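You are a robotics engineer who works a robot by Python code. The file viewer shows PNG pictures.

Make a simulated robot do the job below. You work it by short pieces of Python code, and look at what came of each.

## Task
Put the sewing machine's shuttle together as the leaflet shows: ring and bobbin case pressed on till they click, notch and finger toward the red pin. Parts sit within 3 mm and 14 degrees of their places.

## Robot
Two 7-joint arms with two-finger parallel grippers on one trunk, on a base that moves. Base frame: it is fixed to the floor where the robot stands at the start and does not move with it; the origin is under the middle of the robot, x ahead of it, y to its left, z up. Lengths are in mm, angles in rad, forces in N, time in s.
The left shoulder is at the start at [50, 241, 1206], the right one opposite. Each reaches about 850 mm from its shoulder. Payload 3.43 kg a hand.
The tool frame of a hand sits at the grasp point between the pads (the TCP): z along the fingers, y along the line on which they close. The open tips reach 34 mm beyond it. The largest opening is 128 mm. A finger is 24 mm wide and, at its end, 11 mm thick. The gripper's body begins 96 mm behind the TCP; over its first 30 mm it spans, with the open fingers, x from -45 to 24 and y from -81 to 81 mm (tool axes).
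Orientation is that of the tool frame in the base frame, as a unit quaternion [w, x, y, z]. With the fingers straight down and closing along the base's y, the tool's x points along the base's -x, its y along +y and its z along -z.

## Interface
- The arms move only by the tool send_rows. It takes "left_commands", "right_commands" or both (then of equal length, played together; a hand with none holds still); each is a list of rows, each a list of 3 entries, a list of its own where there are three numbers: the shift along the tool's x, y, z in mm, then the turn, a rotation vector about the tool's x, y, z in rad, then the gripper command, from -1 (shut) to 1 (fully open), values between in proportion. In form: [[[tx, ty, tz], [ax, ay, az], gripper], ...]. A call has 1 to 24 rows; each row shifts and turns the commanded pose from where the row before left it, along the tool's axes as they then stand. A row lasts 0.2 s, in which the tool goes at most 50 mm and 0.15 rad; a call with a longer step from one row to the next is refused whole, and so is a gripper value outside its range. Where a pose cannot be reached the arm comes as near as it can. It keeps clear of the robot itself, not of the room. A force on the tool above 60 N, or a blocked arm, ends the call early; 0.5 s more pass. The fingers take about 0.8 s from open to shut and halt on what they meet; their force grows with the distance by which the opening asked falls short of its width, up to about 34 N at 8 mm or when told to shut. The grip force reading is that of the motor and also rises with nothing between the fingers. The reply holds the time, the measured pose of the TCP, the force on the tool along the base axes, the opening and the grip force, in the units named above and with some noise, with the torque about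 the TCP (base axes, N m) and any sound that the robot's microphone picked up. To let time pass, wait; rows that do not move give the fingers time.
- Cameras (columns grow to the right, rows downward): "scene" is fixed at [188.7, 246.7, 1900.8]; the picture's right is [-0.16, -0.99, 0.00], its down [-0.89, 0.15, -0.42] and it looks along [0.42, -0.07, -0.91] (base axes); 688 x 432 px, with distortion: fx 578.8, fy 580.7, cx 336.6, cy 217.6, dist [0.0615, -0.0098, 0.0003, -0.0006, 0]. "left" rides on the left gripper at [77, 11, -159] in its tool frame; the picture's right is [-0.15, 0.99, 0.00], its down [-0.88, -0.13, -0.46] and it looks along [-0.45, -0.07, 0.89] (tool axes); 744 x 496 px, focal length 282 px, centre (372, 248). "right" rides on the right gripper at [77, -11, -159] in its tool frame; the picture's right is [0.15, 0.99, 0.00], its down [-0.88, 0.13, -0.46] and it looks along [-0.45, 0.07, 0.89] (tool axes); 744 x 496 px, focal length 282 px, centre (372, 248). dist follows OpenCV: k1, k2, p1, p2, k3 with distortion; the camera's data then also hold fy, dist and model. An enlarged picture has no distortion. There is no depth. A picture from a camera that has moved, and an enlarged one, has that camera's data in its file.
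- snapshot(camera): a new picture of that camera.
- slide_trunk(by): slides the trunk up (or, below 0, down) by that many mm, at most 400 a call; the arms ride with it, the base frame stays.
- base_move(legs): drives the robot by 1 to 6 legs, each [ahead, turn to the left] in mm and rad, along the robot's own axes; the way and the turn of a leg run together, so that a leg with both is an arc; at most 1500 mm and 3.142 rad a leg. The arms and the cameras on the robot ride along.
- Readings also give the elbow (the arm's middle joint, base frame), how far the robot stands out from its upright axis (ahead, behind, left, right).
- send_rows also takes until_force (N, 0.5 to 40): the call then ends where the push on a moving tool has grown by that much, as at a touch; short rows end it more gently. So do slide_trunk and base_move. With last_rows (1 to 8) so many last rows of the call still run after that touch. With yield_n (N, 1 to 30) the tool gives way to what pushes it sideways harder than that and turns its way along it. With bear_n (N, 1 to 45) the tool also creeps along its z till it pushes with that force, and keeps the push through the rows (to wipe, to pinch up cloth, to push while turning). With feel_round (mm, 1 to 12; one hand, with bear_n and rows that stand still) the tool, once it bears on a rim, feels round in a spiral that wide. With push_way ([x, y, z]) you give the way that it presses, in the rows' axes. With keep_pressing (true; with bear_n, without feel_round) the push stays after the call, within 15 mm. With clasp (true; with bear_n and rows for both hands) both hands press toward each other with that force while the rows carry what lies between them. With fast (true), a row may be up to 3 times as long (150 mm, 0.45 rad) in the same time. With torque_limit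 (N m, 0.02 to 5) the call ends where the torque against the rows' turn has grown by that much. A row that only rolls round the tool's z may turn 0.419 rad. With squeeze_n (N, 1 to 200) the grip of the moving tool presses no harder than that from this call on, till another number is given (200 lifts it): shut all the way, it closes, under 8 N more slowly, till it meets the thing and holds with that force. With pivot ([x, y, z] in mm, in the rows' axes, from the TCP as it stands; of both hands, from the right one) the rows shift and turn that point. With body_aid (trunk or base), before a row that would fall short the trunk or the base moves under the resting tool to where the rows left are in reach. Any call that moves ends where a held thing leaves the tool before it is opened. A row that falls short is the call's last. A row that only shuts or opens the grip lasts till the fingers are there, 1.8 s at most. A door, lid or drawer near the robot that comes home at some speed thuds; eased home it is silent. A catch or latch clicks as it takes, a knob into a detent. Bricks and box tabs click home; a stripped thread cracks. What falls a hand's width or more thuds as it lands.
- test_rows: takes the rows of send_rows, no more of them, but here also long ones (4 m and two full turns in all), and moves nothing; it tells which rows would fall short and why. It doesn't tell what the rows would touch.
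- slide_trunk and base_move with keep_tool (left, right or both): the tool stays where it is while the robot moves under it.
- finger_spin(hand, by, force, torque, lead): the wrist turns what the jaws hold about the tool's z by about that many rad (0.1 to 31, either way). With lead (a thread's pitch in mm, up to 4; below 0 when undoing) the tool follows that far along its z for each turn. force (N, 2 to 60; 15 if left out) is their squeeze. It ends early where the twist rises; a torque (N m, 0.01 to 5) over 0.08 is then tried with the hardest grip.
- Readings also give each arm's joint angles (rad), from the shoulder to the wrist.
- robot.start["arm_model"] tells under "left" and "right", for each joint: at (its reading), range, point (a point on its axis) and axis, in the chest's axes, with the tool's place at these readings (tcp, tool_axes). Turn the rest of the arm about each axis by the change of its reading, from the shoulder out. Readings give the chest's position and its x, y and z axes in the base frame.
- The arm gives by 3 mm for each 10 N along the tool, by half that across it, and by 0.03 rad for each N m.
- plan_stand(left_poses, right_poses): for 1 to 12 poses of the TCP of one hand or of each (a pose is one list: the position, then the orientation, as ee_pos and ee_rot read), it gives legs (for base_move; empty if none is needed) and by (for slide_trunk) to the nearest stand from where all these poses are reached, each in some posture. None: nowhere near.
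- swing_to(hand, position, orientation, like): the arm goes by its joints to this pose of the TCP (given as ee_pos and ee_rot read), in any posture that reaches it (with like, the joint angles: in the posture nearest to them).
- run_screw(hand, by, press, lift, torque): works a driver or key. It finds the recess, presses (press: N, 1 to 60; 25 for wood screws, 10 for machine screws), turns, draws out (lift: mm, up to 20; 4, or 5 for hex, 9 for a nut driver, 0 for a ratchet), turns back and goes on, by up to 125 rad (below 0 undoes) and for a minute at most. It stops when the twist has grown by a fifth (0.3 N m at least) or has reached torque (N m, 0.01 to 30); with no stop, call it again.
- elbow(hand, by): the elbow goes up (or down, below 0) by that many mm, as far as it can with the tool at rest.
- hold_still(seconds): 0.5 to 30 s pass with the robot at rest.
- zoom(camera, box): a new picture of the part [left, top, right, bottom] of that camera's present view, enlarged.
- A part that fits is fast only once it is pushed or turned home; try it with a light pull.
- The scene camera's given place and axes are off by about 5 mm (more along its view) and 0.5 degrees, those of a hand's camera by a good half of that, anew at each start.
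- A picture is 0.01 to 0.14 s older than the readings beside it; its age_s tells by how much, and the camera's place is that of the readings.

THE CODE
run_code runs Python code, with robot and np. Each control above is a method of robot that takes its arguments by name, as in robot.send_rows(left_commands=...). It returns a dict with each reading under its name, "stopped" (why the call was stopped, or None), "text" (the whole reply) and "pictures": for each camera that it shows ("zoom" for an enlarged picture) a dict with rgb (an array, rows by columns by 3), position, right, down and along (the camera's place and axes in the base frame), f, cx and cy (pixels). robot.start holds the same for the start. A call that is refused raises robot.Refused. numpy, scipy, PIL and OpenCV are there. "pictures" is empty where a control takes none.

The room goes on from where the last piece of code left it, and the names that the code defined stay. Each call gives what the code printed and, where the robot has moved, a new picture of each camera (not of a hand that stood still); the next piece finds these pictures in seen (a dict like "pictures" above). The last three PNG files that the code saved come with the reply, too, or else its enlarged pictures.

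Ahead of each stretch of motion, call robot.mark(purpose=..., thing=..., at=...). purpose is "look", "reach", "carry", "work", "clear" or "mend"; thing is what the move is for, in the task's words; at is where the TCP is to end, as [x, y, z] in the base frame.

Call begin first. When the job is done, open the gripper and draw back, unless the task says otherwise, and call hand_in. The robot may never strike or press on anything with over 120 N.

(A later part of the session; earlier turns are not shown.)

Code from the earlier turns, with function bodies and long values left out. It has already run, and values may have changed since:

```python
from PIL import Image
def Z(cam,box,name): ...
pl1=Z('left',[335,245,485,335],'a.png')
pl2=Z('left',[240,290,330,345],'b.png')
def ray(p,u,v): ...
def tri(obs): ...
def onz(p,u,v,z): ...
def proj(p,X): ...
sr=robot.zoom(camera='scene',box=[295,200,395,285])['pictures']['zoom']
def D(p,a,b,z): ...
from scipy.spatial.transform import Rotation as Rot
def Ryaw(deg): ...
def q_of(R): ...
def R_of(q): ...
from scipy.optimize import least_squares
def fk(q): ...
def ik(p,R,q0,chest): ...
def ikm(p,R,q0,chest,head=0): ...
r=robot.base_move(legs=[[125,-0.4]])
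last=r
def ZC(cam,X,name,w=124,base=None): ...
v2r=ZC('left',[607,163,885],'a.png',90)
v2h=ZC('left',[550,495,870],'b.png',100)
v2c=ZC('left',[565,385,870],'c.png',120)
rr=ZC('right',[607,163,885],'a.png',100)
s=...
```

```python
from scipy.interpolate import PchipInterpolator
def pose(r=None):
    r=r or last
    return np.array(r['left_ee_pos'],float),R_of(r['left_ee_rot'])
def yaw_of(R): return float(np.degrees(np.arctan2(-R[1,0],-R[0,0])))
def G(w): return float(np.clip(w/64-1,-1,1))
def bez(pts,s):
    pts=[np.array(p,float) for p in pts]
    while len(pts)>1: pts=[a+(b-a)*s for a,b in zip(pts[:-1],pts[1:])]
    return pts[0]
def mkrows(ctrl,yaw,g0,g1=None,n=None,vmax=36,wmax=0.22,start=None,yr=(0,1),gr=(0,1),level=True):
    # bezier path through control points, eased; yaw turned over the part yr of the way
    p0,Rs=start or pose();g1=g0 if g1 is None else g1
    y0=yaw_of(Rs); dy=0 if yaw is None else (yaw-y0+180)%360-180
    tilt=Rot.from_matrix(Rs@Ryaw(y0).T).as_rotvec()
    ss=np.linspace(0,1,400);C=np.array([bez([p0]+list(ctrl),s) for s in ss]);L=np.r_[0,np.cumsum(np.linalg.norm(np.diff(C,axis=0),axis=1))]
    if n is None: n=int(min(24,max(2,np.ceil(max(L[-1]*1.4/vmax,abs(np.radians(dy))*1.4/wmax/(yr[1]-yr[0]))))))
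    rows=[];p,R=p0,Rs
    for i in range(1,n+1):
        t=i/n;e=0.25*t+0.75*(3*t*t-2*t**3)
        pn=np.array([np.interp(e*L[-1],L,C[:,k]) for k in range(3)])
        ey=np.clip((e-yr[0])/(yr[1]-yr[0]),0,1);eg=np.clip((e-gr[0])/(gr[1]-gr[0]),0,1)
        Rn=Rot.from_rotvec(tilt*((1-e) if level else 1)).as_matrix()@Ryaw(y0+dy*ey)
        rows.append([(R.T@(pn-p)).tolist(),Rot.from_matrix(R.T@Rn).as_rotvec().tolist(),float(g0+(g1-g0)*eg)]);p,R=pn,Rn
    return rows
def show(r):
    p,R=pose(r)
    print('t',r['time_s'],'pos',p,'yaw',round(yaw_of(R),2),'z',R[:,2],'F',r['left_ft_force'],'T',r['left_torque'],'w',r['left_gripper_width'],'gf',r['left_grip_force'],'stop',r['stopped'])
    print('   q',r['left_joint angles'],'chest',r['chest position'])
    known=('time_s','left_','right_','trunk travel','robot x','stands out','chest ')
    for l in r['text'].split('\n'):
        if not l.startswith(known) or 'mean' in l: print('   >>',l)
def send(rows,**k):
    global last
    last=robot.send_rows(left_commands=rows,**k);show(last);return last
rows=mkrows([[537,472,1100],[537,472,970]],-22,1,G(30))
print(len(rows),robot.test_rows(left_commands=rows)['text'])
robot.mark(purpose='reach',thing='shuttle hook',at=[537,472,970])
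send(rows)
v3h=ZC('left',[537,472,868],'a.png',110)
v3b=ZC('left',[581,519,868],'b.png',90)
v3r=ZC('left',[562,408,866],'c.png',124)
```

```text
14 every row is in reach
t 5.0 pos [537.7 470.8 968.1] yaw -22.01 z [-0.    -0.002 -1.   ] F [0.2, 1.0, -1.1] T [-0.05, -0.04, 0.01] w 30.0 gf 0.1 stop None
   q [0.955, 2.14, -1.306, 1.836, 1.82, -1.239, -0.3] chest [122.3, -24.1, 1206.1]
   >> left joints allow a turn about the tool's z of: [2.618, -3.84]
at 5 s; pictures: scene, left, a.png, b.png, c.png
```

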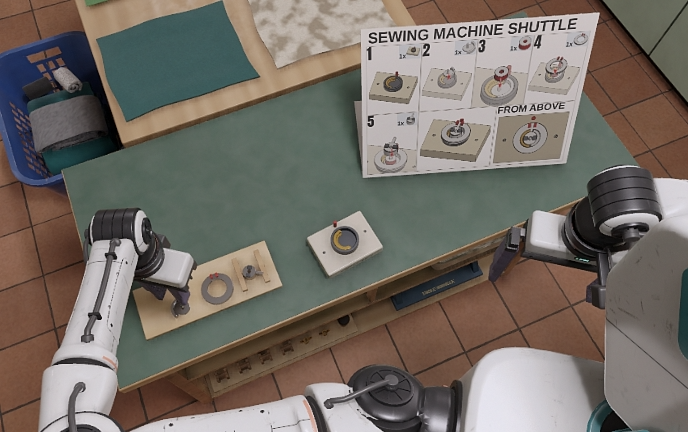

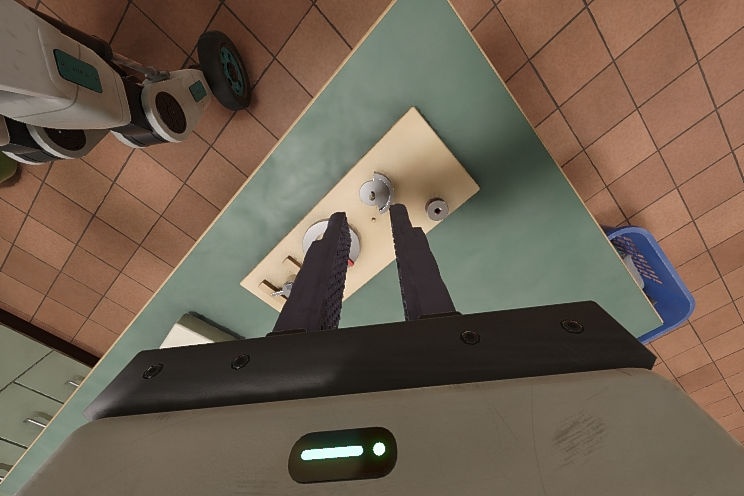

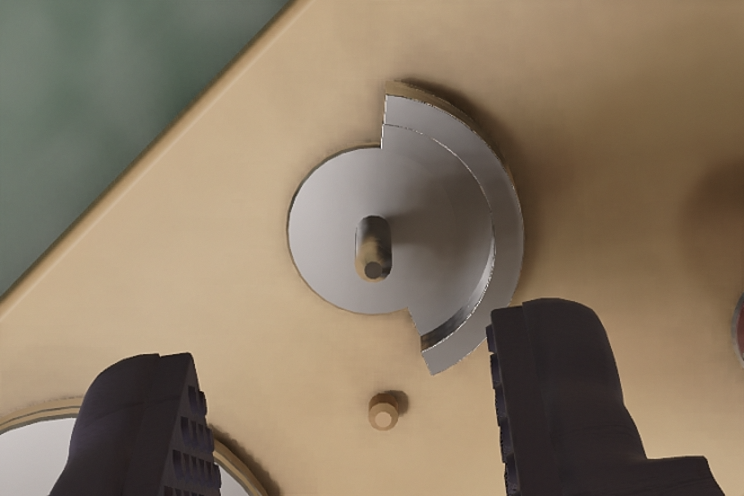

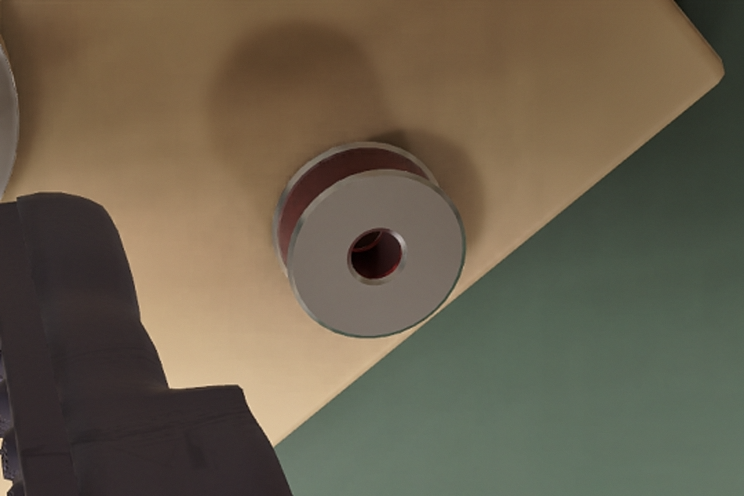

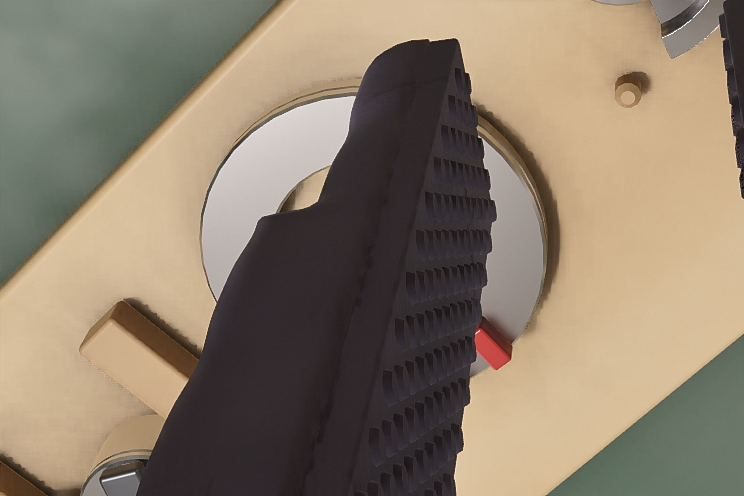

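```python
T3=pose()
print('pin tip',tri([(v2h,257,241),(pl1,494,228),(v3h,373,270)]),tri([(v2h,257,241),(v3h,373,270)]))
print('peg',tri([(v2h,187,425),(pl1,460,261),(v3h,383.5,418.5)]),tri([(v2h,187,425),(v3h,383.5,418.5)]))
print('bobbin',tri([(v2h,559,341),(pl1,614.5,294.5),(v3b,377,256)]),tri([(v2h,559,341),(v3b,377,256)]))
print('wallA',tri([(v2h,267,108),(v3h,386,95)]),'wallB',tri([(v2h,246,374),(v3h,432,375)]))
print('notchA',tri([(v2h,231,175),(v3h,381,148)]),'notchB',tri([(v2h,219,326),(v3h,409,308)]))
def tocam_tool(p,T):
    t,R=T;q=dict(p);q['position']=R.T@(p['position']-t)
    for k in ('right','down','along'): q[k]=R.T@p[k]
    return q
c=tocam_tool(v3h,T3);print(c['position'],c['right'],c['down'],c['along'])
for z in (30,34,38): print(z,onz(c,190,352,z),onz(c,492,310,z),onz(c,130,357,z),onz(c,565,300,z))
f3=Z('left',[290,195,450,335],'a.png')
f3b=Z('left',[315,195,425,268],'b.png')
def bright(p,name,g=0.5):
    Image.fromarray((255*(np.asarray(p['rgb'])/255.)**g).astype(np.uint8)).save(name)
bright(f3,'a.png');bright(f3b,'b.png')
```

```text
pin tip (array([536.8, 472.2, 878.4]), [1.4, 1.5, 0.2]) (array([536.7, 472.6, 880.5]), [0.3, 0.3])
peg (array([560.8, 460. , 864.2]), [1.1, 1.1, 0.3]) (array([560.7, 460.2, 866. ]), [0.2, 0.2])
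bobbin (array([580.9, 518.9, 870.9]), [1.1, 1.2, 0.1]) (array([580.7, 519.1, 872.4]), [0.4, 0.4])
wallA (array([519.8, 484.6, 870. ]), [0.3, 0.3]) wallB (array([557.4, 470.3, 869.6]), [0.4, 0.4])
notchA (array([527. , 479.6, 863.2]), [0.3, 0.3]) notchB (array([548.8, 471.4, 862.8]), [0.1, 0.1])
[  77.235   12.123 -158.754] [-0.149  0.989 -0.002] [-0.881 -0.134 -0.454] [-0.449 -0.066  0.891]
30 [ 13.601 -16.3    30.   ] [13.417 15.316 30.   ] [ 13.998 -22.583  30.   ] [13.357 22.861 30.   ]
34 [ 12.253 -16.902  34.   ] [12.065 15.384 34.   ] [ 12.658 -23.318  34.   ] [12.003 23.089 34.   ]
38 [ 10.904 -17.504  38.   ] [10.712 15.452 38.   ] [ 11.318 -24.053  38.   ] [10.65  23.316 38.   ]
at 5 s; pictures: a.png, b.png
```

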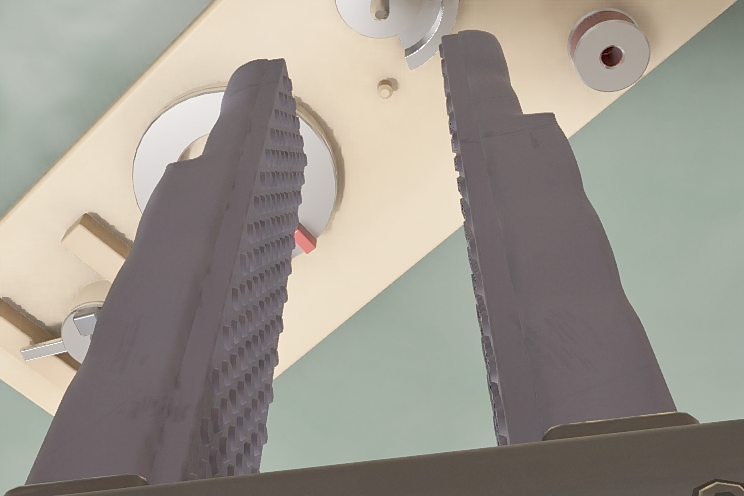

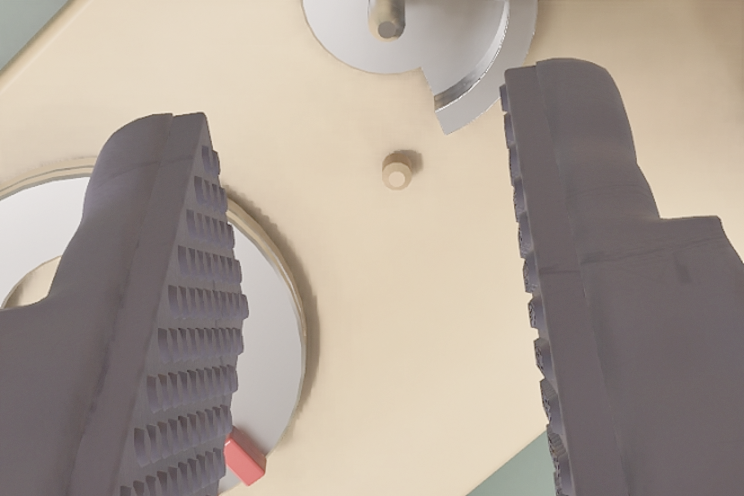

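```python
print(last['pictures'].keys())
if 'left' in last['pictures']: print(last['pictures']['left']['position'])
print(v3h['position'],seen['left']['position'],f3['position'])
for i in range(3):
    r=robot.hold_still(seconds=0.5);s=robot.snapshot(camera='left')['pictures']['left']
    print(r['left_ee_pos'],r['left_ee_rot'],r['left_ft_force'],s['position'],s['along'].tolist(),s['right'].tolist(),tocam_tool(s,pose(r))['position'])
c=tocam_tool(f3b,T3)
def ony(p,u,v,y):
    o,d=ray(p,u,v);return (o+d*(y-o[1])/d[1])
for y in (-16.9,-15.8): print(ony(c,204,113,y),ony(c,249,315,y),ony(c,220,490,y),ony(c,117,490,y))
```

```text
dict_keys([])
[ 470.7  511.3 1126.8] [ 470.7  511.3 1126.8] [ 470.7  511.3 1126.8]
[537.6, 470.7, 968.5] [0.0, 0.191, 0.982, -0.001] [0.4, 0.7, -0.1] [ 470.5  511.2 1127.2] [0.3916, -0.231, -0.8907] [0.5088, 0.8609, 0.0004] [  77.328   12.085 -158.754]
[537.6, 470.8, 968.6] [0.0, 0.191, 0.982, 0.0] [-0.6, 0.4, -0.4] [ 470.5  511.2 1127.3] [0.3917, -0.2309, -0.8907] [0.5085, 0.861, 0.0004] [  77.351   12.304 -158.7  ]
[537.6, 470.8, 968.6] [0.0, 0.191, 0.982, 0.0] [0.4, 0.3, 0.3] [ 470.5  511.2 1127.3] [0.3917, -0.2309, -0.8907] [0.5085, 0.861, 0.0004] [  77.351   12.304 -158.7  ]
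[ 12.045 -16.9    34.136] [-13.411 -16.9    36.933] [-12.209 -16.9    -3.69 ] [ 11.136 -16.9   -42.262]
[ 14.516 -15.8    26.825] [ -9.975 -15.8    29.517] [ -8.819 -15.8    -9.567] [ 13.642 -15.8   -46.677]
at 7 s; pictures: scene
```

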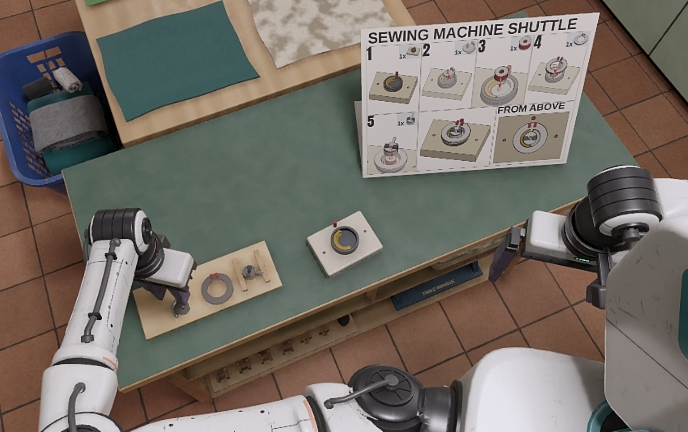

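```python
import cv2
im=np.asarray(robot.start['pictures']['left']['rgb']).astype(np.uint8)
im3=np.asarray(s['rgb']).astype(np.uint8)
def crop(im,x0,y0,w=30,k=12): return cv2.resize(im[y0:y0+w,x0:x0+w],None,fx=k,fy=k,interpolation=cv2.INTER_CUBIC)
Image.fromarray(np.vstack([np.hstack([crop(im,262,210),crop(im,450,184)]),np.hstack([crop(im3,328,201),crop(im3,380,194)])])).save('a.png')
print(proj(s,onz(f3b,204,113,934)),proj(s,onz(f3b,505,70,934)))
```

```text
[345.294 211.376] [389.684 205.043]
at 7 s; pictures: a.png
```

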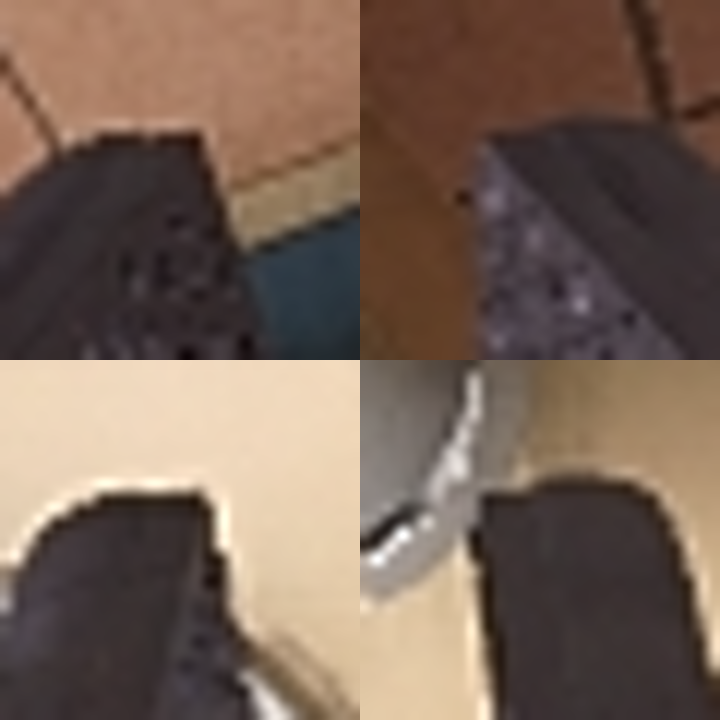

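```python
a=np.radians(8.48);t=np.radians(27.05)
Cr=np.array([-np.sin(a),np.cos(a),0]);Ca=np.array([-np.sin(t)*np.cos(a),-np.sin(t)*np.sin(a),np.cos(t)]);Cd=np.cross(Ca,Cr)
CR=np.stack([Cr,Cd,Ca],1);CT=np.array([77,12.9,-158.7])
def vpose(p=None):
    p=p or robot.snapshot(camera='left')['pictures']['left']
    Rc=np.stack([p['right'],p['down'],p['along']],1);R=Rot.from_matrix(Rc@CR.T).as_matrix()
    return p['position']-R@CT,R
def vshow():
    p,R=vpose();print('V',p.round(2),'tip',(p+33.5*R[:,2]).round(2),'yaw',round(yaw_of(R),2),R[:,2].round(4));return p,R
V=vshow()
rows=mkrows([[536.7,472.6,940],[536.7,472.6,906]],-22,G(30),G(20),start=V,vmax=16)
robot.mark(purpose='reach',thing='shuttle hook',at=[537,472,906])
send(rows);V=vshow()
v4h=ZC('left',[537,472,868],'a.png',110)
print('pin tip',tri([(v2h,257,241),(v3h,373,270)]),proj(v4h,[536.7,472.6,880.5]),proj(v4h,[519.8,484.6,870]))
```

```text
V [537.02 470.36 968.59] tip [537.02 470.37 935.09] yaw -22.09 [ 0.  0. -1.]
t 8.1 pos [535.5 472.6 905.7] yaw -22.15 z [-0.007 -0.005 -1.   ] F [-0.2, 0.0, -0.7] T [0.01, -0.02, -0.03] w 19.7 gf 0.0 stop None
   q [0.932, 2.061, -1.459, 1.806, 1.773, -1.07, -0.29] chest [122.3, -24.1, 1206.1]
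   >> left joints allow a turn about the tool's z of: [2.618, -3.316]
V [537.5  471.77 906.83] tip [537.34 471.64 873.33] yaw -22.11 [-0.005 -0.004 -1.   ]
pin tip (array([536.7, 472.6, 880.5]), [0.3, 0.3]) [374.417 286.604] [391.499  65.413]
at 8 s; pictures: scene, left, a.png
```

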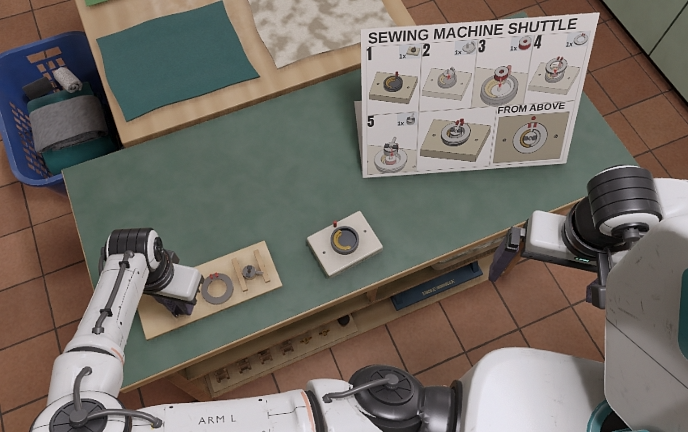

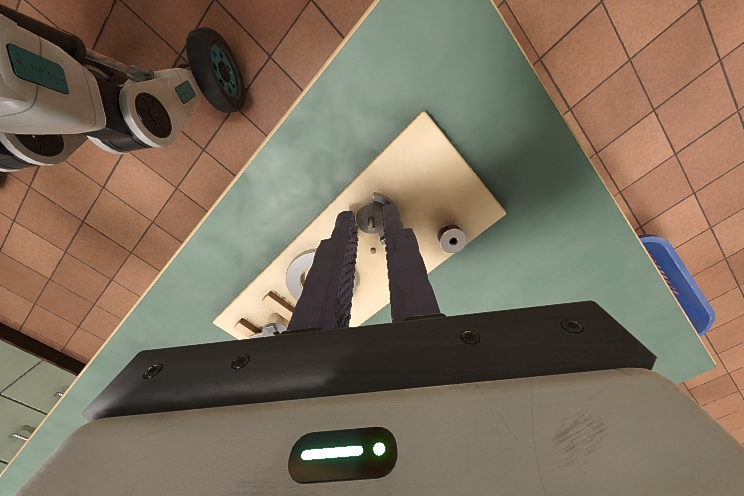

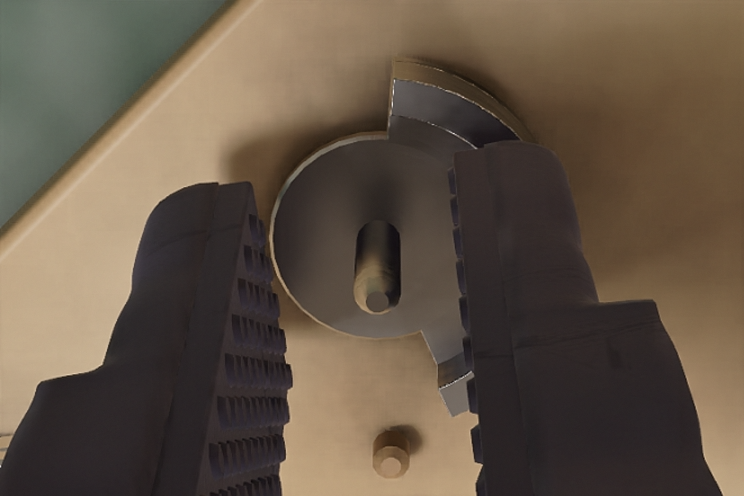

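```python
print(v4h['position'],v4h['along'].tolist(),v4h['age_s'],seen['left']['position'])
r=robot.hold_still(seconds=0.5);show(r);last=r;V=vshow()
v4h2=ZC('left',[537,472,868],'a.png',110)
print(v4h2['position'],v4h2['along'].tolist(),proj(v4h2,[536.7,472.6,880.5]),proj(v4h2,[519.8,484.6,870]),tocam_tool(v4h2,pose(r))['position'])
```

```text
[ 471.8  513.3 1065.7] [0.3871, -0.2348, -0.8916] 0.018 [ 471.8  513.3 1065.7]
t 8.6 pos [535.8 472.5 906.1] yaw -22.15 z [-0.005 -0.005 -1.   ] F [-0.2, 0.4, -0.4] T [0.01, 0.01, 0.01] w 19.7 gf 0.1 stop None
   q [0.932, 2.061, -1.457, 1.806, 1.773, -1.07, -0.29] chest [122.2, -24.1, 1206.1]
   >> left_mean force: [0.03, 0.16, 0.11]
   >> right_mean force: [-0.3, 0.39, -0.01]
V [537.76 471.69 907.19] tip [537.63 471.56 873.69] yaw -22.11 [-0.004 -0.004 -1.   ]
[ 471.9  513.2 1066. ] [0.388, -0.2347, -0.8912] [374.406 286.538] [391.429  65.319] [  74.972   12.542 -159.78 ]
at 9 s; pictures: scene, a.png
```

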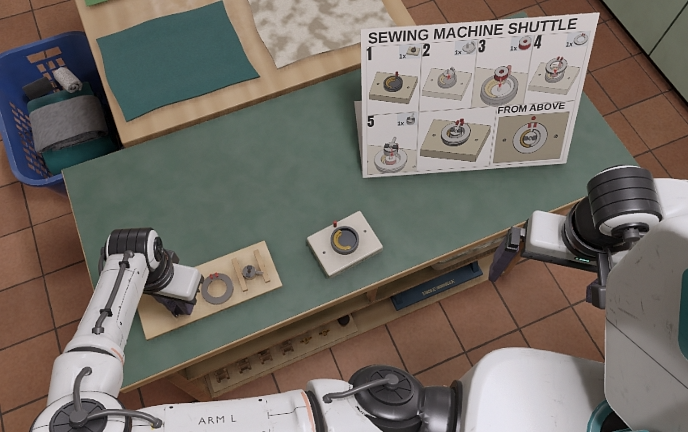

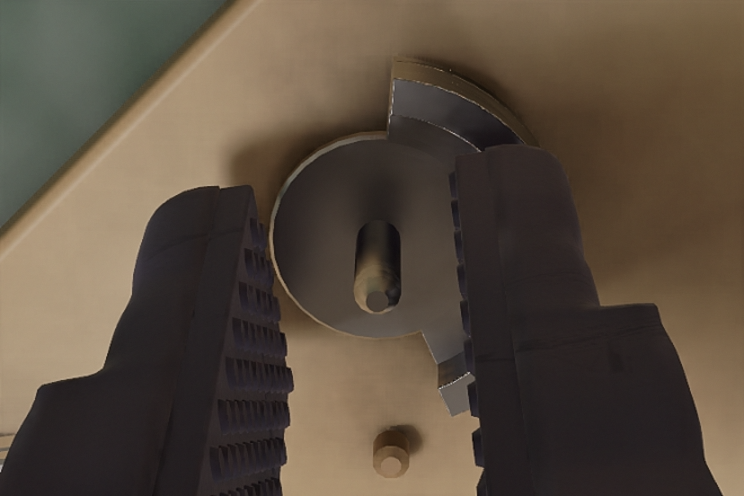

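```python
tcps={1:np.array(robot.start['left_ee_pos']),2:np.array([540.9,223.9,1160.2]),3:T3[0],4:pose()[0]}
OB={'tip':[(1,pl1,494,228),(2,v2h,257,241),(3,v3h,373,270),(4,v4h2,378,302)],
'peg':[(1,pl1,460,261),(2,v2h,187,425),(3,v3h,383.5,418.5),(4,v4h2,391,466.5)],
'bob':[(1,pl1,614.5,294.5),(2,v2h,559,341),(3,v3b,377,256)],
'A':[(2,v2h,267,108),(3,v3h,386,95),(4,v4h2,395,80)],
'B':[(2,v2h,246,374),(3,v3h,432,375),(4,v4h2,453,416)],
'nA':[(2,v2h,231,175),(3,v3h,381,148),(4,v4h2,388,139)],
'nB':[(2,v2h,219,326),(3,v3h,409,308),(4,v4h2,422,331)],
'screw':[(1,pl2,524,316),(2,v2r,516,97)],
'case':[(1,pl1,183,357),(2,v2c,252,414)]}
def cam_mod(p,tcp,w,dt=np.zeros(3),dr=np.zeros(3)):
    Rc=np.stack([p['right'],p['down'],p['along']],1);R=Rc@CR.T
    pos=w*(tcp+R@np.array([76.6,11.4,-159]))+(1-w)*p['position']+R@dt
    Rc=Rc@Rot.from_rotvec(dr).as_matrix()
    q=dict(p);q.update(position=pos,right=Rc[:,0],down=Rc[:,1],along=Rc[:,2]);return q
names=list(OB)
for w in (0,.25,.5,.75,1):
    def f(x):
        res=[]
        for i,n in enumerate(names):
            X=x[6+3*i:9+3*i]
            for k,p,u,v in OB[n]:
                q=cam_mod(p,tcps[k],w,x[:3],x[3:6]);dd=(X-q['position'])@q['along']
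                res+=list((proj(q,X)-[u,v])*dd/p['f']/0.3)
        return np.r_[res,x[:3]/2,x[3:6]/0.004]
    x0=np.r_[np.zeros(6),np.concatenate([tri([o[1:] for o in OB[n]])[0] for n in names])]
    s_=least_squares(f,x0);print(w,round(2*s_.cost,1),s_.x[:3],s_.x[3:6]*1000,{n:s_.x[6+3*i:9+3*i].round(1).tolist() for i,n in enumerate(names) if n in('tip','A','nA','bob','screw')})
```

```text
0 91.1 [ 5.876 -1.92   0.253] [-7.769  7.766 -4.095] {'tip': [533.3, 473.3, 881.2], 'bob': [576.7, 520.2, 873.9], 'A': [516.4, 485.3, 870.9], 'nA': [523.6, 480.4, 864.2], 'screw': [595.4, 203.4, 878.2]}
0.25 38.5 [ 3.475 -1.246  0.15 ] [-6.837  4.116 -3.336] {'tip': [535.1, 472.1, 880.7], 'bob': [578.8, 518.9, 873.3], 'A': [518.2, 484.2, 870.2], 'nA': [525.4, 479.2, 863.6], 'screw': [596.5, 202.0, 878.5]}
0.5 13.9 [ 1.062 -0.583  0.047] [-5.891  0.461 -2.571] {'tip': [537.0, 470.9, 880.1], 'bob': [580.8, 517.5, 872.7], 'A': [520.1, 483.0, 869.6], 'nA': [527.2, 478.0, 863.0], 'screw': [597.6, 200.6, 878.7]}
0.75 17.2 [-1.363  0.07  -0.055] [-4.931 -3.2   -1.801] {'tip': [538.8, 469.7, 879.6], 'bob': [582.9, 516.2, 872.1], 'A': [521.9, 481.8, 869.0], 'nA': [529.0, 476.8, 862.4], 'screw': [598.7, 199.1, 879.0]}
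1 48.4 [-3.802  0.711 -0.157] [-3.956 -6.864 -1.026] {'tip': [540.7, 468.4, 879.0], 'bob': [584.9, 514.8, 871.5], 'A': [523.7, 480.6, 868.4], 'nA': [530.9, 475.5, 861.7], 'screw': [599.9, 197.7, 879.3]}
at 9 s; pictures: none, as the robot has not moved
```

```python
def TC(p):
    q=dict(p);q.update(position=CT.copy(),right=Cr,down=Cd,along=Ca);return q
c=TC(v4h2)
pt=onz(c,378,302,26.8);print('pin in tool',pt,'A',onz(c,395,80,37.3),'B',onz(c,453,416,37.3))
robot.mark(purpose='reach',thing='shuttle hook',at=[536,473,904])
send([[[0,float(pt[1])/2,1.3],[0,0,0],G(20)],[[0,float(pt[1])/2,1.2],[0,0,0],G(20)]],until_force=4)
if not last['stopped']:
    send([[[0,0,0],[0,0,0],-1]],squeeze_n=25)
V=vshow()
HB=[317,182,427,255]
v5=Z('left',HB,'a.png')
```

```text
pin in tool [-0.569  0.675 26.8  ] A [19.78   5.517 37.3  ] B [-20.212   6.374  37.3  ]
t 9.3 pos [536.6 473.7 904.5] yaw -22.04 z [-0.005 -0.005 -1.   ] F [0.0, 0.8, -0.3] T [0.01, 0.03, 0.02] w 19.7 gf 0.0 stop None
   q [0.932, 2.058, -1.464, 1.805, 1.772, -1.063, -0.288] chest [122.3, -24.1, 1206.1]
   >> left joints allow a turn about the tool's z of: [2.618, -3.316]
t 11.1 pos [536.6 473.9 904.4] yaw -22.04 z [-0.007 -0.005 -1.   ] F [0.3, 0.5, -0.2] T [0.01, 0.01, -0.05] w 4.0 gf 20.9 stop None
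   q [0.932, 2.058, -1.464, 1.805, 1.772, -1.063, -0.29] chest [122.3, -24.1, 1206.1]
   >> left_mean force: [-0.26, 0.04, 0.04]
   >> right_mean force: [0.1, -0.21, 0.09]
   >> left joints allow a turn about the tool's z of: [2.618, -3.316]
V [537.13 471.9  904.68] tip [537.02 471.81 871.18] yaw -21.98 [-0.003 -0.003 -1.   ]
at 11 s; pictures: scene, left, a.png
```

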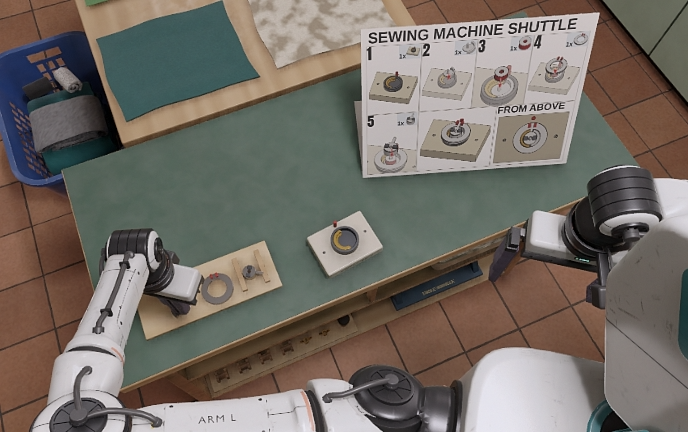

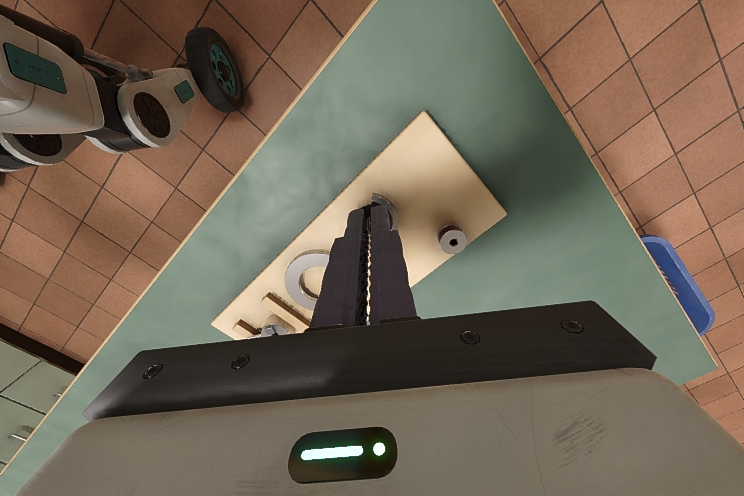

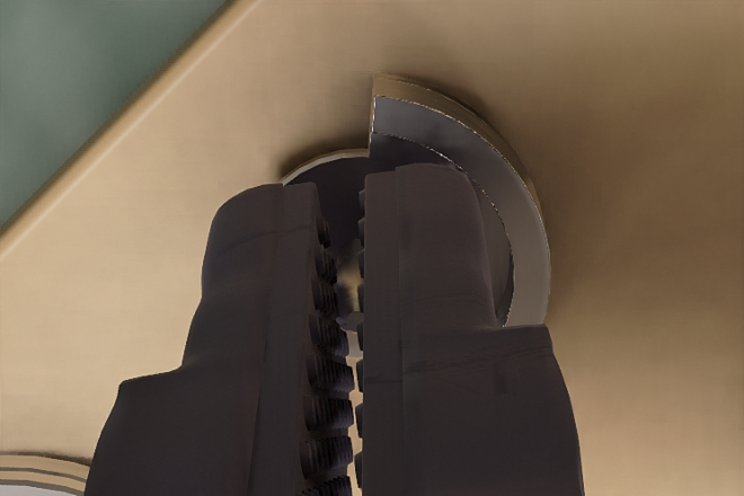

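```python
def circ(P):
    P=np.array(P)[:,:2];A=np.c_[2*P,np.ones(len(P))];s=np.linalg.lstsq(A,(P**2).sum(1),rcond=None)[0]
    r=np.sqrt(s[2]+s[0]**2+s[1]**2);return s[:2],r,np.std(np.linalg.norm(P-s[:2],axis=1))
def ang(v): return float(np.degrees(np.arctan2(v[1],v[0])))
c0,r0,e=circ([onz(v2r,*u,890) for u in [(234,290),(372,161),(508,290),(372,415)]]);print(c0,r0,e)
a1=ang(onz(v2r,281,231,888)[:2]-c0);a2=ang(onz(v2r,451,358,888)[:2]-c0);print(a1,a2,D(v2r,(516,97),(240,421),877),onz(v2r,520,407,897))
print('with right cam',tri([(v2r,516,97),(rr,537,168)]),tri([(v2r,240,421),(rr,115,377)]),tri([(v2r,520,407),(rr,421,441)]),tri([(v2r,451,358),(rr,381,382)]),tri([(v2r,371,288),(rr,361,303)]))
c=TC(v5);print('A',onz(c,376,96,35))
```

```text
[613.063 159.208] 26.913909950786245 0.07310420106593755
-154.86107615055104 15.329608097644813 (array([612.5, 159.5, 877. ]), 90.0, -69.9) [646.86 173.39 897.  ]
with right cam (array([599.3, 200.8, 876.5]), [2.1, 2.1]) (array([630.1, 116.1, 876.8]), [2.0, 2.0]) (array([650.5, 171.6, 892.6]), [1.8, 1.8]) (array([635.5, 164.4, 889.5]), [2.0, 2.0]) (array([614.2, 158.7, 890.2]), [1.9, 1.9])
A [19.753  4.786 35.   ]
at 11 s; pictures: none, as the robot has not moved
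```

```python
def apose():
    p,R=vpose();t=np.array(last['left_ee_pos'])+R@np.array([76.6,11.4,-159])-R@CT
    return (p+t)/2,R
A=apose()
rows=mkrows([A[0]+[0,0,90],[575,330,1000],[613.5,159,990],[613.5,159,955]],-160.9,-1,start=A,yr=(0.1,0.95),wmax=0.2)
print(len(rows),max(np.linalg.norm(r[1]) for r in rows))
try: print(robot.test_rows(left_commands=rows)['text'])
except Exception as e: print(e)
```

```text
20 0.19557900695895775
every row is in reach
at 11 s; pictures: scene
```

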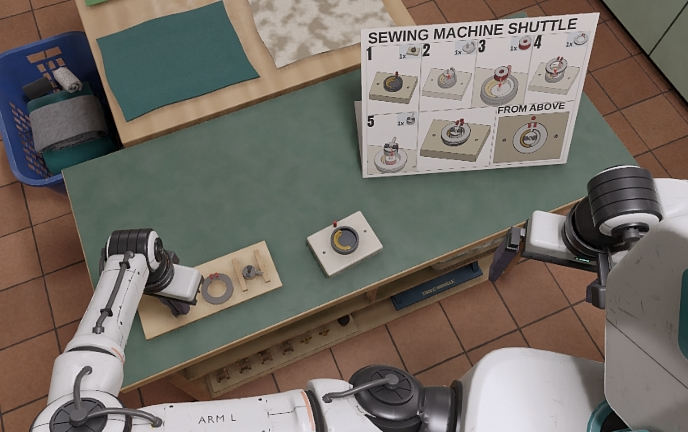

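```python
rows=mkrows([A[0]+[0,0,90],[575,330,1000],[613.5,159,990],[613.5,159,955]],-160.9,-1,start=A,yr=(0.04,1),n=24)
print(len(rows),max(np.linalg.norm(r[1]) for r in rows))
robot.mark(purpose='carry',thing='shuttle hook',at=[613,159,925])
send(rows);V=vshow()
v6=Z('left',HB,'a.png')
v6w=Z('left',[290,140,455,250],'b.png')
rr6=ZC('right',[613,159,900],'c.png',100)
```

```text
24 0.14442808507431948
t 16.2 pos [614.2 162.9 955.4] yaw -160.77 z [ 0.003  0.005 -1.   ] F [-0.5, 0.2, -0.2] T [0.0, -0.03, -0.01] w 4.0 gf 20.6 stop None
   q [0.974, 1.283, -0.941, 2.044, 1.447, -1.695, -1.717] chest [122.3, -24.1, 1205.7]
   >> left joints allow a turn about the tool's z of: [1.222, -4.712]
V [612.92 163.92 954.7 ] tip [612.97 164.12 921.21] yaw -160.65 [ 0.002  0.006 -1.   ]
at 16 s; pictures: scene, left, a.png, b.png, c.png
```

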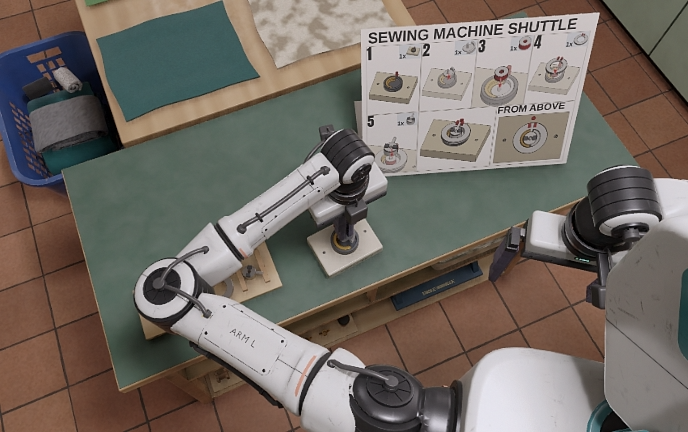

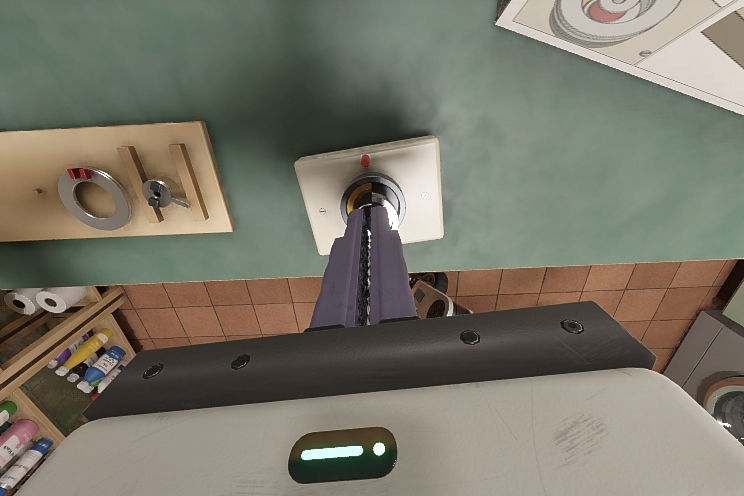

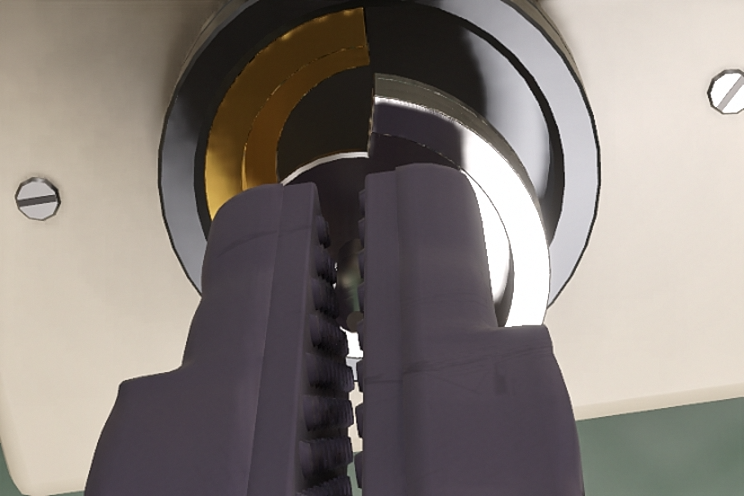

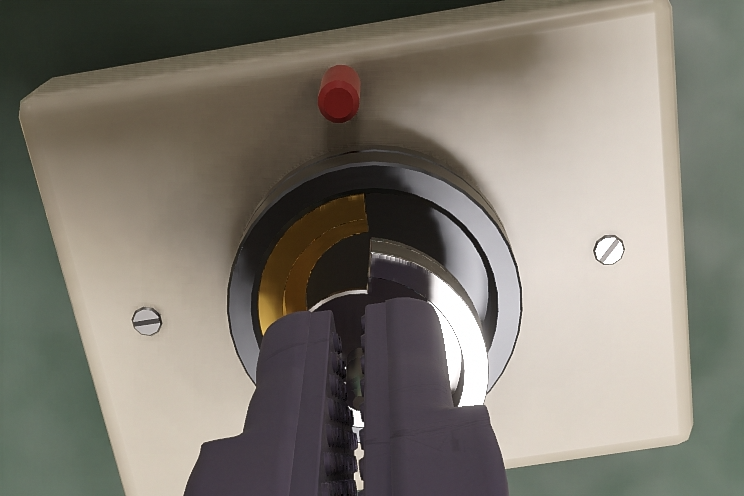

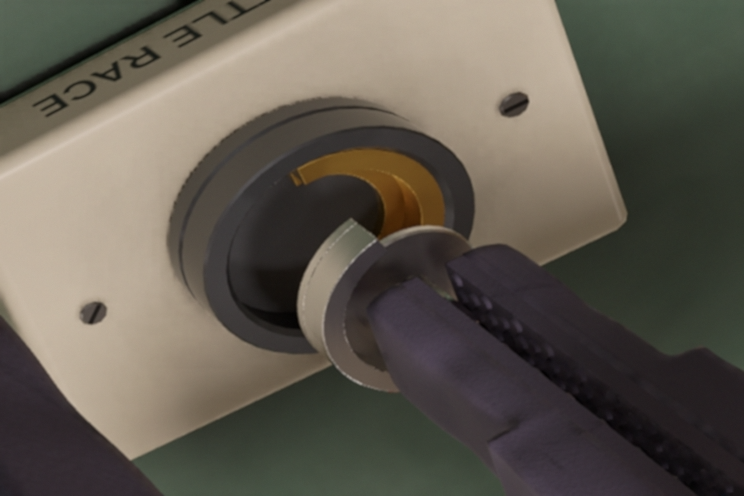

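```python
def race_from(p,s1,s2,L=90.0):
    z=877.
    for i in range(5):
        a_,b_=onz(p,*s1,z),onz(p,*s2,z);h=p['position'][2]-z;z=p['position'][2]-h*L/np.linalg.norm(a_-b_)
    return (a_+b_)/2,ang(b_-a_)
RC,ra=race_from(v6w,(147,321),(609,249.5));print('race',RC,ra)
for z in (886,888,890,892):
    print(z,circ([onz(v6w,*u,z) for u in [(228,300),(372,162),(521.5,300),(256,385),(489,396)]]))
print('pin top',tri([(v2r,520,407),(v6w,339,104)]),'driver',tri([(v2r,451,358),(v6w,364,193.5)]),'screws',tri([(v2r,516,97),(v6w,147,321)]),tri([(v2r,240,421),(v6w,609,249.5)]))
c=TC(v6)
print('hook',circ([onz(c,*u,35) for u in [(376,96),(466,127),(527,198),(550,275),(545,322)]]))
def overlay(p,items,name,k=1,g=1):
    im=(255*(np.asarray(p['rgb'])/255.)**g).astype(np.uint8);im=cv2.resize(im,None,fx=k,fy=k,interpolation=cv2.INTER_CUBIC)
    for cen,r,col in items:
        th=np.linspace(0,2*np.pi,72,endpoint=False)
        for u,v in proj(p,np.array(cen)+r*np.c_[np.cos(th),np.sin(th),0*th]):
            cv2.circle(im,(int(round(u*k-.5)),int(round(v*k-.5))),1,col,-1)
    Image.fromarray(im).save(name)
overlay(c,[([-0.4,0,35],20.7,(255,0,0)),([-0.4,0,35],16.7,(255,0,0)),([-0.4,0,43.5],20.7,(0,255,0)),([-0.4,0,41.5],12.2,(0,255,255)),([-0.4,0,24.5],1.2,(0,255,255))],'a.png',2)
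overlay(v6w,[([RC[0],RC[1],889],27,(255,0,0)),([RC[0],RC[1],889],22,(0,255,0)),([RC[0],RC[1],RC[2]],27,(0,0,255))],'b.png',2)
```

```text
race [614.625 162.298 877.697] -69.89878088818128
886 (array([612.469, 161.697]), np.float64(27.602967290764134), np.float64(0.20474240567000776))
888 (array([613.147, 161.826]), np.float64(27.360410460435283), np.float64(0.2029432632651696))
890 (array([613.825, 161.954]), np.float64(27.11785363010772), np.float64(0.20114412086034617))
892 (array([614.502, 162.082]), np.float64(26.875296799783786), np.float64(0.19934497845550567))
pin top (array([649. , 173.8, 892.7]), [1.4, 1.4]) driver (array([634.1, 166.7, 889.1]), [1.5, 1.5]) screws (array([597.9, 203.2, 876.1]), [1.7, 1.7]) (array([629. , 117.9, 874.4]), [1.4, 1.4])
hook (array([-1.195, -1.248]), np.float64(21.86306371799929), np.float64(0.11686587184526036))
at 16 s; pictures: a.png, b.png
```

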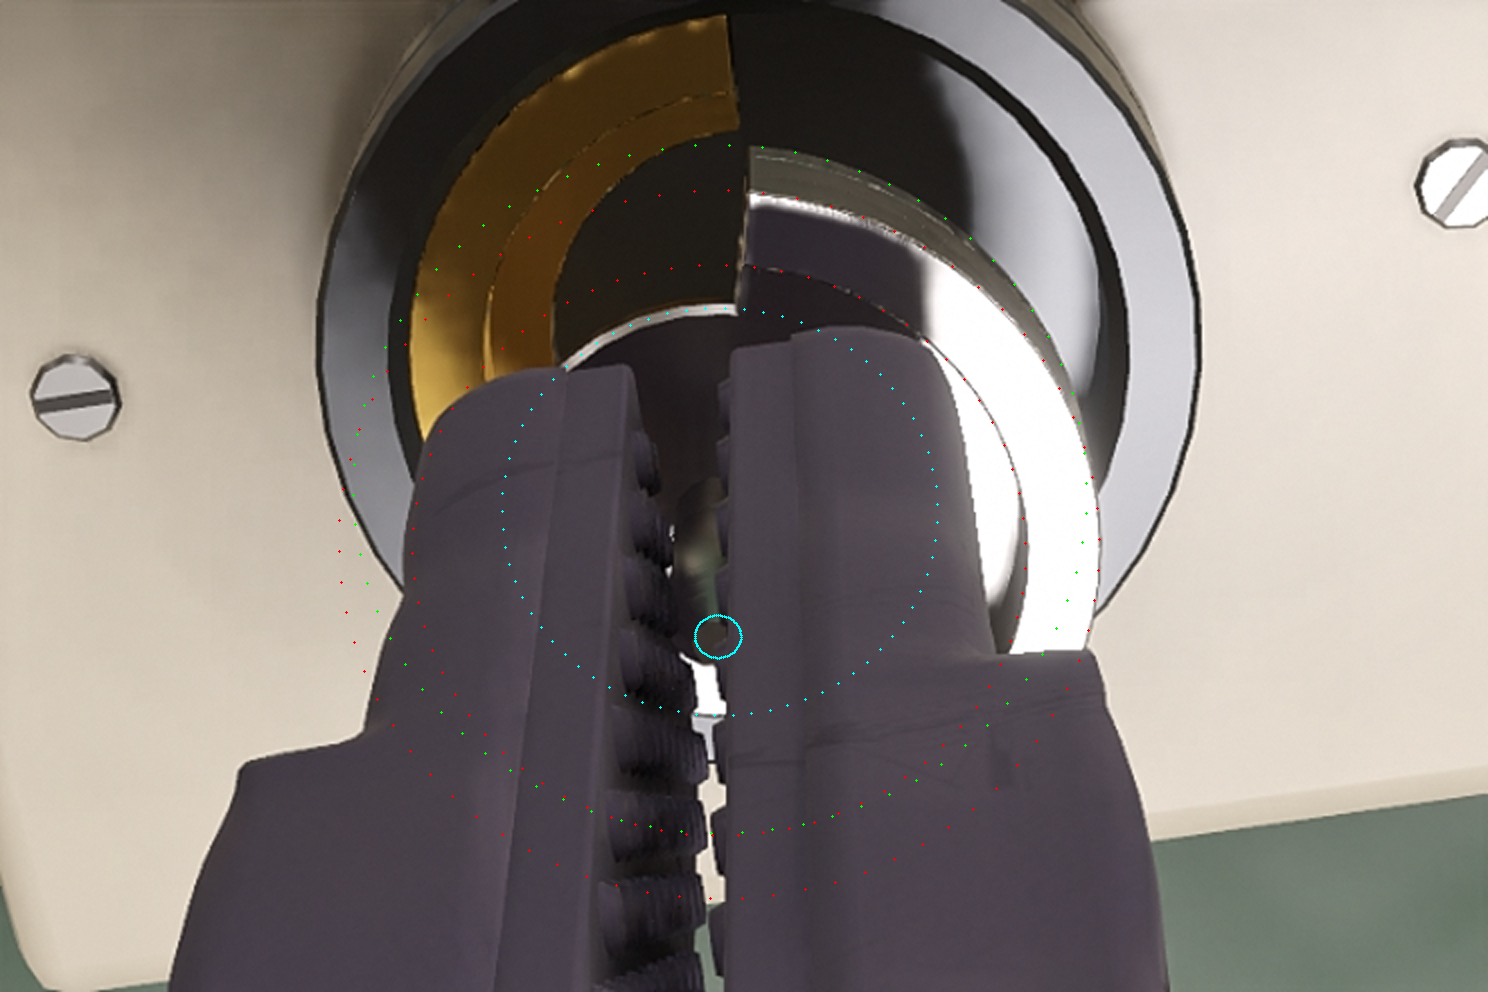

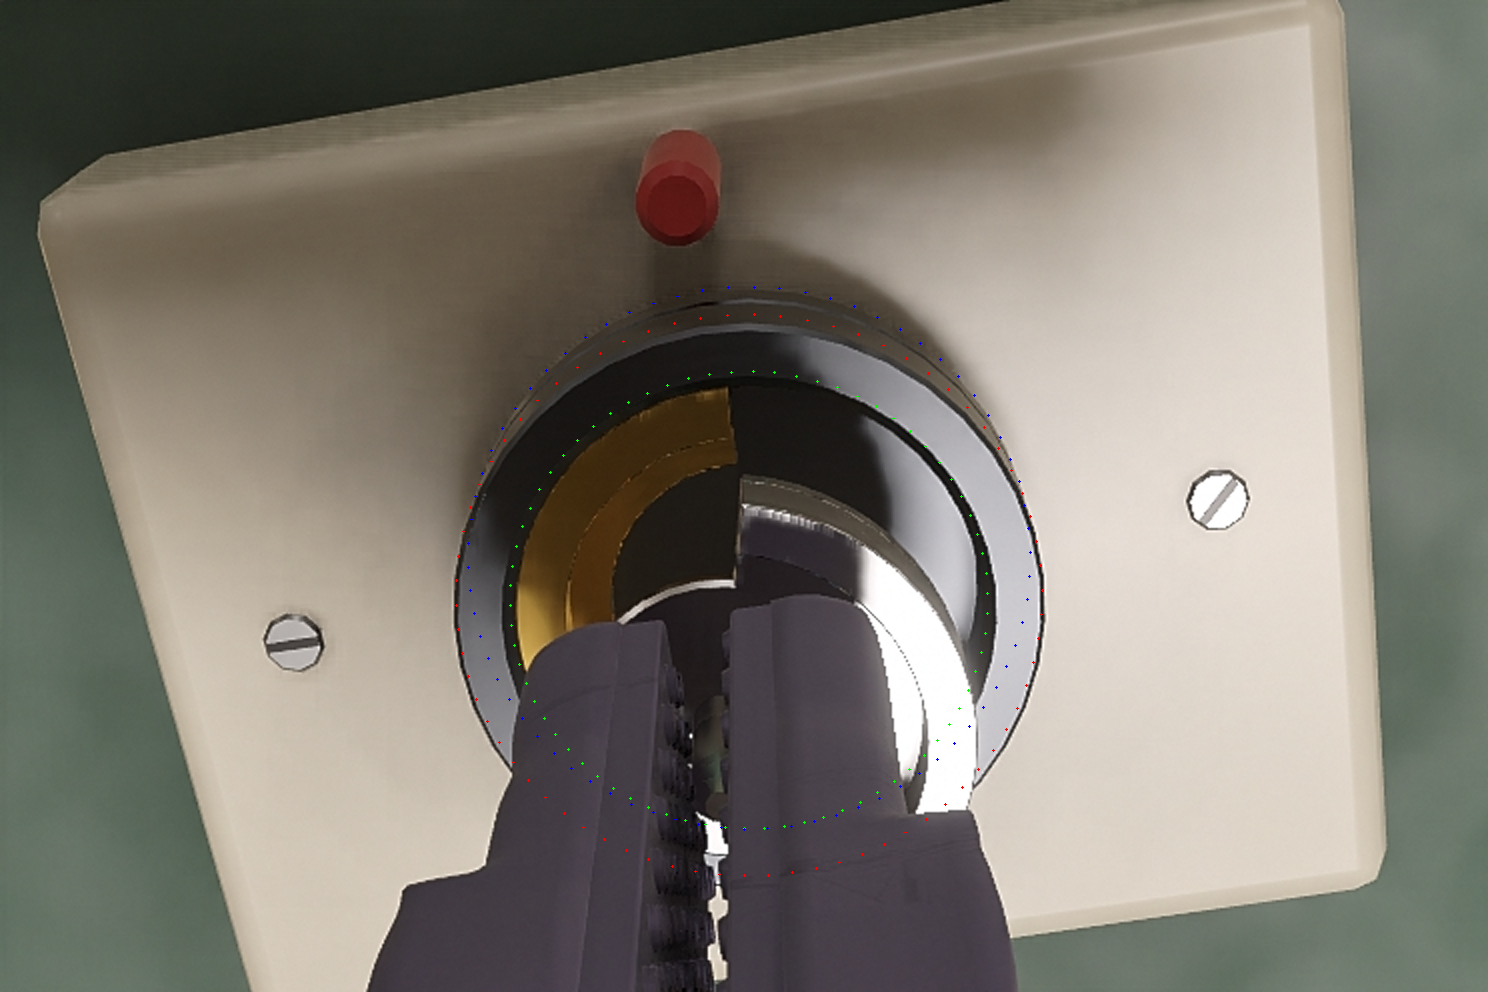

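```python
def goto_part(target,off,yaw,g,vmax=10,n=None,ctrl=None,**k):
    V=vpose();Rn=Ryaw(yaw);p=np.array(target,float)-Rn@np.array(off,float)
    mid=[p+[0,0,(V[0][2]-p[2])*.5]] if ctrl is None else ctrl
    return send(mkrows(mid+[p],yaw,g,start=V,vmax=vmax,n=n,wmax=0.14),**k)
HO=[-0.4,-0.2,43.5]
goto_part([614.2,162.1,893.5],HO,-160.9,-1,vmax=8);V=vshow()
RB=[300,150,450,250]
v7=Z('left',RB,'a.png')
rr7=ZC('right',[613,159,893],'c.png',80)
print('hook',V[0]+V[1]@HO)
```

```text
t 17.3 pos [616.  160.3 936.6] yaw -161.24 z [ 0.001 -0.004 -1.   ] F [-0.2, 0.0, -0.8] T [0.0, 0.03, 0.05] w 4.0 gf 21.0 stop None
   q [0.941, 1.272, -0.958, 2.023, 1.419, -1.648, -1.738] chest [122.3, -24.1, 1205.7]
   >> left joints allow a turn about the tool's z of: [1.222, -4.712]
V [615.91 161.58 936.5 ] tip [615.84 161.48 903.  ] yaw -161.23 [-0.002 -0.003 -1.   ]
hook [615.38  161.512 892.999]
at 17 s; pictures: scene, left, a.png, c.png
```

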